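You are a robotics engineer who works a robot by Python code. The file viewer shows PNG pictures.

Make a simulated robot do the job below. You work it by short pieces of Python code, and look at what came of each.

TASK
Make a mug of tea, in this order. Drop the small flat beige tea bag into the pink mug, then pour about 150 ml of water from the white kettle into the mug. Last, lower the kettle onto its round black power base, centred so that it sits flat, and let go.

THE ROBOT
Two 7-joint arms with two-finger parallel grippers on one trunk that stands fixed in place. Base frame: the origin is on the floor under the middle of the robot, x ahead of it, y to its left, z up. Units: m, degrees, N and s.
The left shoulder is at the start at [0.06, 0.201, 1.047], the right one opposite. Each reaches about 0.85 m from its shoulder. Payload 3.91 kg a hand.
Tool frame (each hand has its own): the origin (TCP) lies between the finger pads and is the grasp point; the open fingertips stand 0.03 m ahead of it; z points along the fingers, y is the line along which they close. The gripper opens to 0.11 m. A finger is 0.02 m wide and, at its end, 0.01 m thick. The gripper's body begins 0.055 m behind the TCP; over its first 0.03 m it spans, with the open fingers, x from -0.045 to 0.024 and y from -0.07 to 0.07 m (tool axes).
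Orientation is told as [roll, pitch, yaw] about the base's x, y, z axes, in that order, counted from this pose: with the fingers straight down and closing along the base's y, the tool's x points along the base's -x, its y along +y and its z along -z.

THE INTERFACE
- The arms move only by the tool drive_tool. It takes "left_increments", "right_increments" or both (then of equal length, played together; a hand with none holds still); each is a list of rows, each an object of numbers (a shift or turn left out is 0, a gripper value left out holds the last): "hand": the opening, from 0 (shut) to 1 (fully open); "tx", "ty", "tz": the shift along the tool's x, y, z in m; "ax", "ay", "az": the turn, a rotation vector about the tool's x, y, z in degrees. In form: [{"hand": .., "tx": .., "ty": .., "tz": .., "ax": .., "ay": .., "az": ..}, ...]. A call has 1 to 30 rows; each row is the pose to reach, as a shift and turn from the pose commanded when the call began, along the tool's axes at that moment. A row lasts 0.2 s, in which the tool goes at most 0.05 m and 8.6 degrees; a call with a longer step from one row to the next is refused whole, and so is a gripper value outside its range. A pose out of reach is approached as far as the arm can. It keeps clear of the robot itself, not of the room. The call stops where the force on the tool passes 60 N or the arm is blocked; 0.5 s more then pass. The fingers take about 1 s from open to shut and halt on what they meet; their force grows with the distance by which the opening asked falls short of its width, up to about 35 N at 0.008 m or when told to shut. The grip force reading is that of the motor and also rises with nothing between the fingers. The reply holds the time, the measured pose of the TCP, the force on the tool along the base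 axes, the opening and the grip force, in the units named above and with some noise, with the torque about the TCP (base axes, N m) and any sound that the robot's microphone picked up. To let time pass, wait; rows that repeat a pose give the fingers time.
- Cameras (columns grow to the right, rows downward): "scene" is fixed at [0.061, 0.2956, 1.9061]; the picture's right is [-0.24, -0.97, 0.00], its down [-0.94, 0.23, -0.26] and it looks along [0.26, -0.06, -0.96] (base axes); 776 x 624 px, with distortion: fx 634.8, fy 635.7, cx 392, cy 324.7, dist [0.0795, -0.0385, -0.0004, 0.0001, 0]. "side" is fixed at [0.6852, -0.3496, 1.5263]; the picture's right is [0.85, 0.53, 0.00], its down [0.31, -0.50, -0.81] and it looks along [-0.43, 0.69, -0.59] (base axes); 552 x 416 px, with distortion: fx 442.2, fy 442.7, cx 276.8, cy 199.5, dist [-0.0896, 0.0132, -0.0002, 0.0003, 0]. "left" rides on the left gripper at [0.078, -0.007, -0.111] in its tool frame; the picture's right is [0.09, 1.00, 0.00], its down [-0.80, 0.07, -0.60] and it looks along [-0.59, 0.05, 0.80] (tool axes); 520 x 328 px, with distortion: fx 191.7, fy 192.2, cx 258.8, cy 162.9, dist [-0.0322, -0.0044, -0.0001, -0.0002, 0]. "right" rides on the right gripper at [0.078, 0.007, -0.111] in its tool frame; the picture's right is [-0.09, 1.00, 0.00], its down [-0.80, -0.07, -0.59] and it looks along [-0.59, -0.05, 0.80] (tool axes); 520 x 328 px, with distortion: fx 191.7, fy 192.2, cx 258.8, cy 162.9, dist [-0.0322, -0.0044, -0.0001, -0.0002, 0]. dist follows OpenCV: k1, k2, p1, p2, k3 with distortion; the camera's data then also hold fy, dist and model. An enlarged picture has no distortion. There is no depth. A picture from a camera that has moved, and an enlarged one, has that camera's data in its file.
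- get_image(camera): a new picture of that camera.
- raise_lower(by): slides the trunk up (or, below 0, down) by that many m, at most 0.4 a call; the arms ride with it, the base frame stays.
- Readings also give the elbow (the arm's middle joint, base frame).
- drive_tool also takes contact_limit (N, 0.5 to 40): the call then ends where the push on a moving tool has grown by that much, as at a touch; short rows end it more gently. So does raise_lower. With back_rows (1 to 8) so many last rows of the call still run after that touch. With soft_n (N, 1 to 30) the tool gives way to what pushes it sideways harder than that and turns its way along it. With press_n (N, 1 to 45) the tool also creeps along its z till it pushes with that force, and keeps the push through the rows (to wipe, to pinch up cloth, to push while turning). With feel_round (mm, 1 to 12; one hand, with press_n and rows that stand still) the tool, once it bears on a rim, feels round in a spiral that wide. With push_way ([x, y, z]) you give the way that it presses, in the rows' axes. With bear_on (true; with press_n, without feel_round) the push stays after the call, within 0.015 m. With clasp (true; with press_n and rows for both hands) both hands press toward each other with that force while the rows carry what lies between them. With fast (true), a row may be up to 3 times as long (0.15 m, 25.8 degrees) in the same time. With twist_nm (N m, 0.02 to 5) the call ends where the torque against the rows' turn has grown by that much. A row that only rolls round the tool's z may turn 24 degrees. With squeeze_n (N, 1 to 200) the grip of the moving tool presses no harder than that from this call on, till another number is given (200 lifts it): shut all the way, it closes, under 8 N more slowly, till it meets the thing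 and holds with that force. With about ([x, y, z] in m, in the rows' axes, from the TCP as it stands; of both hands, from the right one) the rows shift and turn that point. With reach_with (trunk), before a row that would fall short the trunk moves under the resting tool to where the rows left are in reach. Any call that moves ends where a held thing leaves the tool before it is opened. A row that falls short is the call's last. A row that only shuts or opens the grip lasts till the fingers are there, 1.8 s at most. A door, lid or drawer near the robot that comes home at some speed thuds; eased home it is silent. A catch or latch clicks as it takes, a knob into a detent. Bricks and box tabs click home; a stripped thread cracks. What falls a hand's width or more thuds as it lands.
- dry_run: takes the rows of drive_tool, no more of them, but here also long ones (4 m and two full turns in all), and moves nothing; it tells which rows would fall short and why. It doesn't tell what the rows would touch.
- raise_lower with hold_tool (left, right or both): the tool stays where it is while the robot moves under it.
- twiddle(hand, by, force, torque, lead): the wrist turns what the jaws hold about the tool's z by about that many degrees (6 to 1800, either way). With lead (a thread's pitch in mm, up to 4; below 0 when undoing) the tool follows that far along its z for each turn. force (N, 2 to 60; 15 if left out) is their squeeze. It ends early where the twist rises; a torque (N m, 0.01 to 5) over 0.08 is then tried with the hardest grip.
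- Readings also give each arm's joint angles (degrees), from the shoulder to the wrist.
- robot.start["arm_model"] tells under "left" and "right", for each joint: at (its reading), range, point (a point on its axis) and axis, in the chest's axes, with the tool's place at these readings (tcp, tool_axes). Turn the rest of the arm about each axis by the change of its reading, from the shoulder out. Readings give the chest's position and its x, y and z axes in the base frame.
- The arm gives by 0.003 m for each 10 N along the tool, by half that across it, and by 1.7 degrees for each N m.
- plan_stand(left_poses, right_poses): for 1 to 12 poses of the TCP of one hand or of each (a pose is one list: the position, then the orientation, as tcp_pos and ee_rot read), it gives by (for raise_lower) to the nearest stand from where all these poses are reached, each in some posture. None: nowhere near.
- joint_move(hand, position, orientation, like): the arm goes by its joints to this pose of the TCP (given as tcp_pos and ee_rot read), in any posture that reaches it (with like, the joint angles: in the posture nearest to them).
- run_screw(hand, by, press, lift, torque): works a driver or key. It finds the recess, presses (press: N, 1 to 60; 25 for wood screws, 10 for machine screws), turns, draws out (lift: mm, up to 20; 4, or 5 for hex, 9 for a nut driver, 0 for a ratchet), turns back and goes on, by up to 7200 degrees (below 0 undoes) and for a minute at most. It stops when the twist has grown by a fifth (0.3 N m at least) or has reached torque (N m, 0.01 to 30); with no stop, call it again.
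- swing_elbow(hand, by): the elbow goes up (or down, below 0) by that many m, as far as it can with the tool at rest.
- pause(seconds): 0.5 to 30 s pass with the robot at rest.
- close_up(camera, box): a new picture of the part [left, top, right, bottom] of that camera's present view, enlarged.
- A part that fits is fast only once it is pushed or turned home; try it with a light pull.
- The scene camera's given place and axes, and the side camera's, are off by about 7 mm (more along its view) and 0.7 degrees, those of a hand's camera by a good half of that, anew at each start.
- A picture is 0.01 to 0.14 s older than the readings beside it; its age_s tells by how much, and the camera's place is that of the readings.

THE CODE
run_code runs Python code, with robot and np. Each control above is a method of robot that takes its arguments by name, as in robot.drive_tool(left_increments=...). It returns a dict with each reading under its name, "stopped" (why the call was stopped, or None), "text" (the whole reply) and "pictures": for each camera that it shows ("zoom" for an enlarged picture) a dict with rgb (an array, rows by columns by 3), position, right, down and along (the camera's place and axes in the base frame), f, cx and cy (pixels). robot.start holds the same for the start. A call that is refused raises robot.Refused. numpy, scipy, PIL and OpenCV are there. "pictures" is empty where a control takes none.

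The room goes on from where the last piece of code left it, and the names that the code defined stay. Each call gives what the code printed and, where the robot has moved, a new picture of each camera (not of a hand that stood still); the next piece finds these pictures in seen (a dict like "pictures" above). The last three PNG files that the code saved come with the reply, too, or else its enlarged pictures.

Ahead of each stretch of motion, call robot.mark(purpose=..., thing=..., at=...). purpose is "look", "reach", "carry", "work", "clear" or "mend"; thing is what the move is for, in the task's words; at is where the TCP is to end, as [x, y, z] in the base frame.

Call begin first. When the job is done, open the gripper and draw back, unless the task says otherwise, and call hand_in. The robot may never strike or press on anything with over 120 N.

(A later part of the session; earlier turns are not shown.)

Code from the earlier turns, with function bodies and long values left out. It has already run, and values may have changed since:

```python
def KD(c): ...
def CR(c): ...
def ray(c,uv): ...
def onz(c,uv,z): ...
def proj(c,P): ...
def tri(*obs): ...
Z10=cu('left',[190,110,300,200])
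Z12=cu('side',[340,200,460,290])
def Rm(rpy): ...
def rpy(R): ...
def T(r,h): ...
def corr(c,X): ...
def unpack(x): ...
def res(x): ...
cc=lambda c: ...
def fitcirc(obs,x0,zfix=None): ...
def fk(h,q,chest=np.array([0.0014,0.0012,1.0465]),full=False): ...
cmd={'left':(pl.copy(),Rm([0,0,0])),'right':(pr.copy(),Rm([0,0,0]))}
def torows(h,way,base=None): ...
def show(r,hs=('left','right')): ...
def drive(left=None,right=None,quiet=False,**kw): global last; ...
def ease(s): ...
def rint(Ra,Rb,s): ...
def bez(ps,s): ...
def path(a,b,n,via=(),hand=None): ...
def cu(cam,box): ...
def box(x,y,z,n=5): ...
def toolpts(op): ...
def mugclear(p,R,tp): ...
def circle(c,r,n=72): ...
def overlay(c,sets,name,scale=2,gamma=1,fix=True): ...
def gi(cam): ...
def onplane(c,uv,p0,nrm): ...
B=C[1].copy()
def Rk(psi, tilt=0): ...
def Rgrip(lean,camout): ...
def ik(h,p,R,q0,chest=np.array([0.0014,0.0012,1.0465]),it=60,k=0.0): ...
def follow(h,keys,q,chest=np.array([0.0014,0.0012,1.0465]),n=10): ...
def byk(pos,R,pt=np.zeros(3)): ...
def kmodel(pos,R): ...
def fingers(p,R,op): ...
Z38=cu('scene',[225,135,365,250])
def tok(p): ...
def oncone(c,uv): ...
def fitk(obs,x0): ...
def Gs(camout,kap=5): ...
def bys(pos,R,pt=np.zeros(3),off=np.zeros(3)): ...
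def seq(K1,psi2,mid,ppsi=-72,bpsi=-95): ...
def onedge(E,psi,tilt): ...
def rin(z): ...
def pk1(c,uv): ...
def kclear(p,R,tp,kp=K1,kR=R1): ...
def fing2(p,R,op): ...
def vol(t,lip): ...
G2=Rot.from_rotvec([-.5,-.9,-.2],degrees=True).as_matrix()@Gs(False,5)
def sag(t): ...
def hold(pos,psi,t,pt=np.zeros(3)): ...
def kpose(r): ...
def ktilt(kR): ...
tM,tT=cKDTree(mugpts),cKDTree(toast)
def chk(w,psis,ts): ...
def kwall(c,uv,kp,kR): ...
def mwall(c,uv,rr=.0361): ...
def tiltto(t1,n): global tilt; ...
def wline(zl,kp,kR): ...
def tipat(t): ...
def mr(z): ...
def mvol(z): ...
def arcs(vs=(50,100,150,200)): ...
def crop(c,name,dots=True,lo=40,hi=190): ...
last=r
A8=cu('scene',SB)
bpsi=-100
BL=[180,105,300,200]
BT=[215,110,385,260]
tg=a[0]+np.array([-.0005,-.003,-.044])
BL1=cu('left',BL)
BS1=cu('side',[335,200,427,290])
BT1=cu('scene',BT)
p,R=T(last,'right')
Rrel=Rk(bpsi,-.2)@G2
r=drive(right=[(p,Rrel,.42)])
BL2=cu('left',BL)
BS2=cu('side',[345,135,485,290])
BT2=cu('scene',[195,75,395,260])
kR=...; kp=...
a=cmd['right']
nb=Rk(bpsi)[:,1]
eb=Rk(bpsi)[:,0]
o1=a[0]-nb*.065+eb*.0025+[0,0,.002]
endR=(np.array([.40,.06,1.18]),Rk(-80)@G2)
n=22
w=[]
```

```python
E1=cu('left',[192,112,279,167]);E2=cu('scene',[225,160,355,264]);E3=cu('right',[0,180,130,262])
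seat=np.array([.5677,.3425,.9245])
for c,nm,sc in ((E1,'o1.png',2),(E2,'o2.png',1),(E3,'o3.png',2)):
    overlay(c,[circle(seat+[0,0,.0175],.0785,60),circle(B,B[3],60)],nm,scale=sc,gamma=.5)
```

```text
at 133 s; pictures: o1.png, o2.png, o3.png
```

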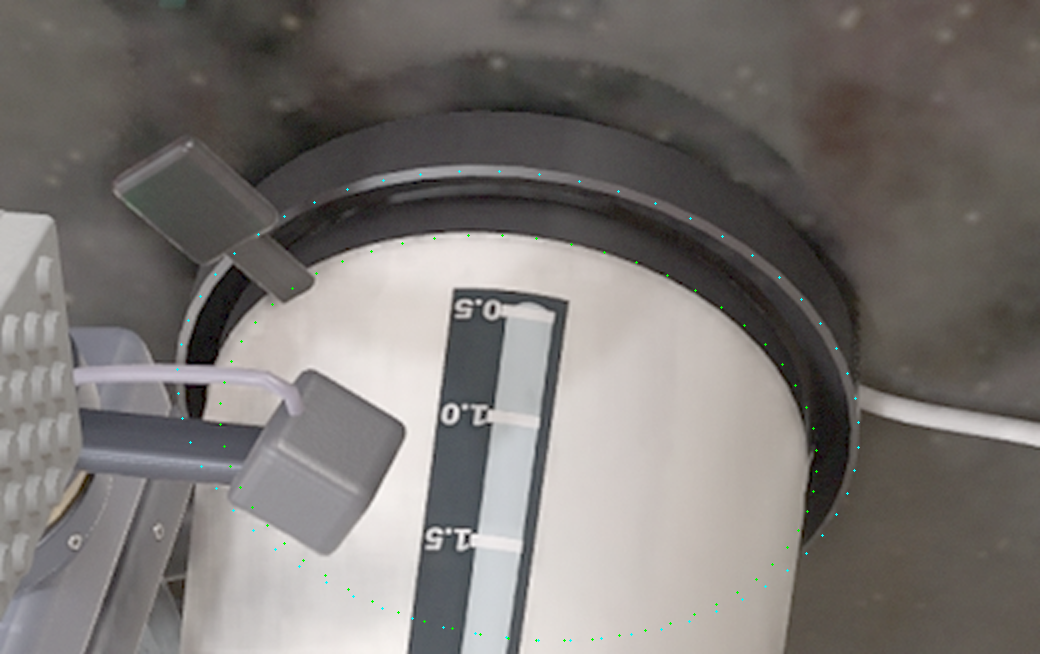

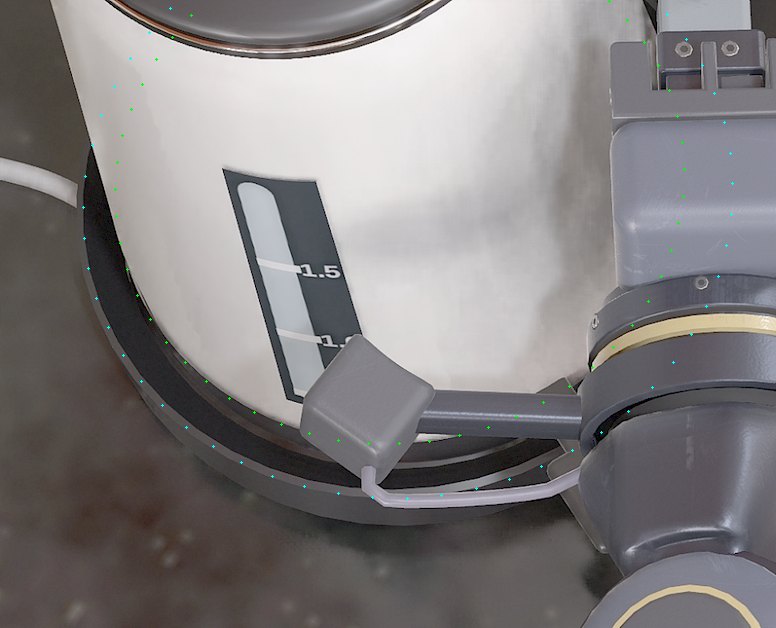

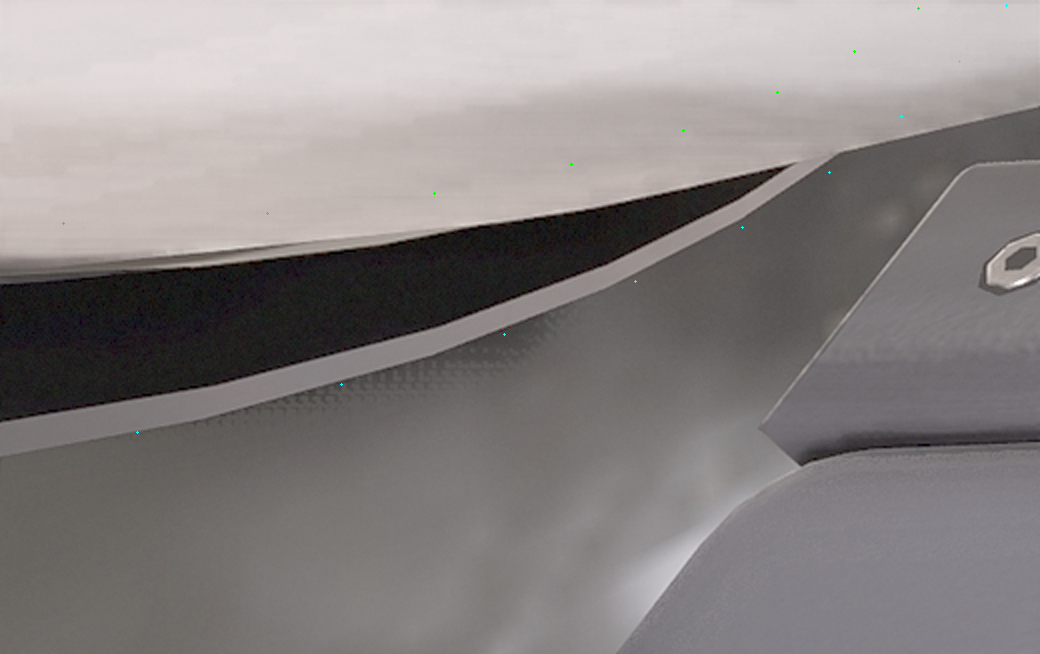

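```python
robot.mark(purpose='clear',thing='white kettle',at=list(map(float,endR[0])))
r=drive(right=w)
E1=cu('left',[192,112,279,167]);E2=cu('scene',[195,75,485,290]);E3=cu('side',[250,140,480,325])
for c,nm,sc in ((E1,'o1.png',2),(E2,'o2.png',1),(E3,'o3.png',2)):
    overlay(c,[circle(seat+[0,0,.0175],.0785,40),circle(seat+[0,0,.197],.0605,40)],nm,scale=sc,gamma=.65)
```

```text
t 137.9 stopped None chest [0.0005, 0.0004, 1.0472]
right [0.402, 0.0586, 1.1811] [89.7, 4.0, -80.2] F [-0.3, -0.3, 0.1] T [0.02, -0.01, 0.0] open 0.1101 grip 0.1 q [-18.8, 31.5, 51.9, 126.1, 52.1, -86.7, 33.9] elb [0.2265, -0.2449, 1.3354]
  | right joints allow a turn about the tool's z of: [170.0, -210.0]
at 138 s; pictures: scene, right, side, o1.png, o2.png, o3.png
```

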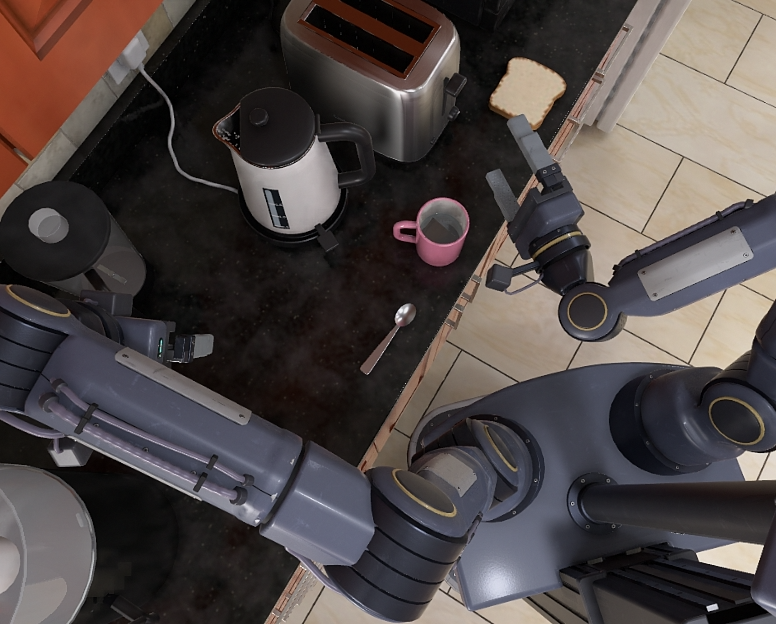

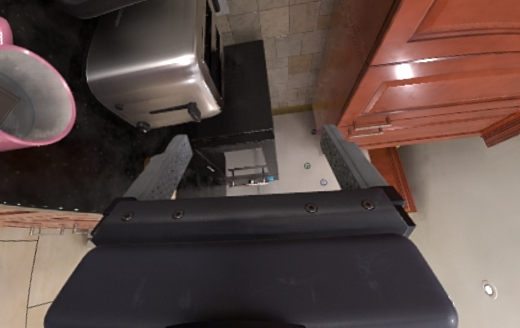

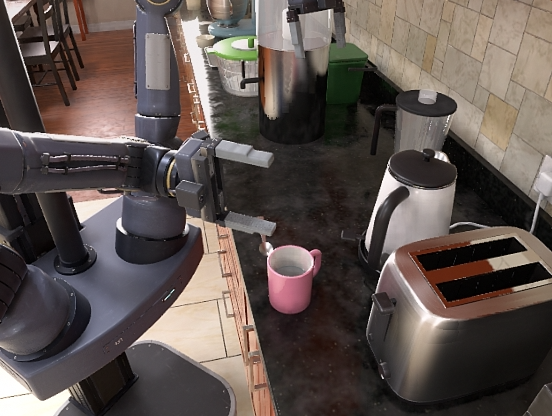

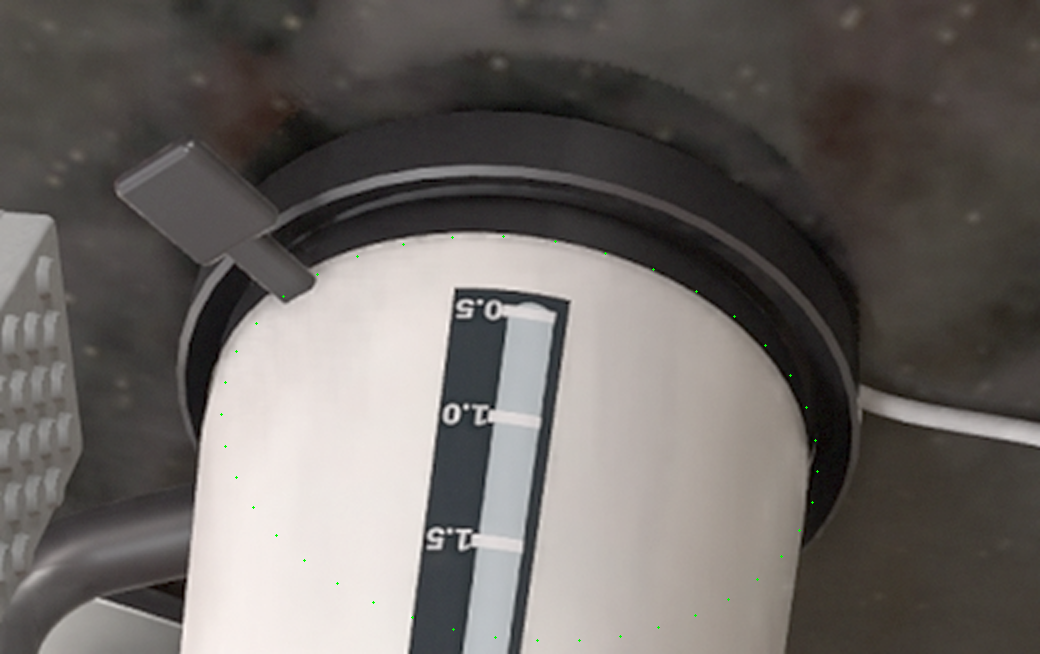

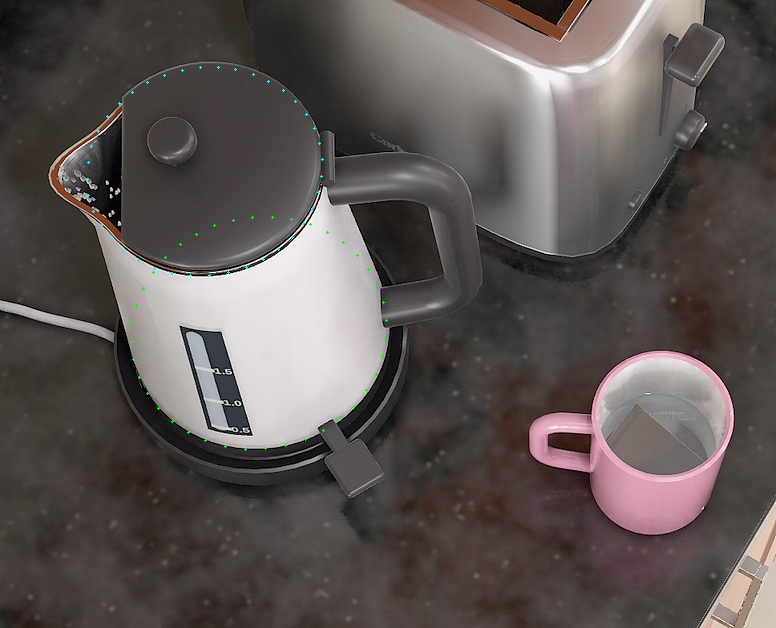

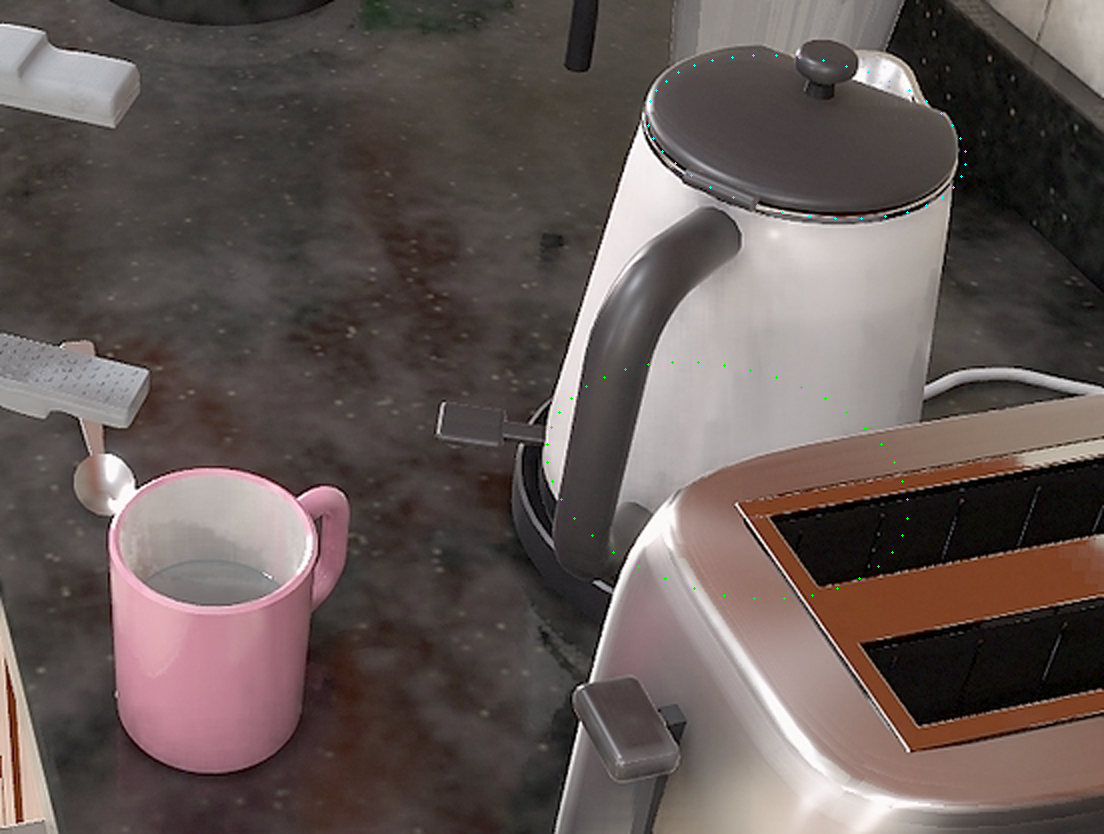

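```python
for c,uv in ((E3,(105,280)),(A8,(160+450/3,165+315/3))):
    z=mwall(c,uv,mr(.958));print(round(z,4),round(mvol(z)))
```

```text
0.9591 156
0.9601 160
at 138 s; pictures: none, as the robot has not moved
```

Request:
hand_in()

```text
Handed in.
```

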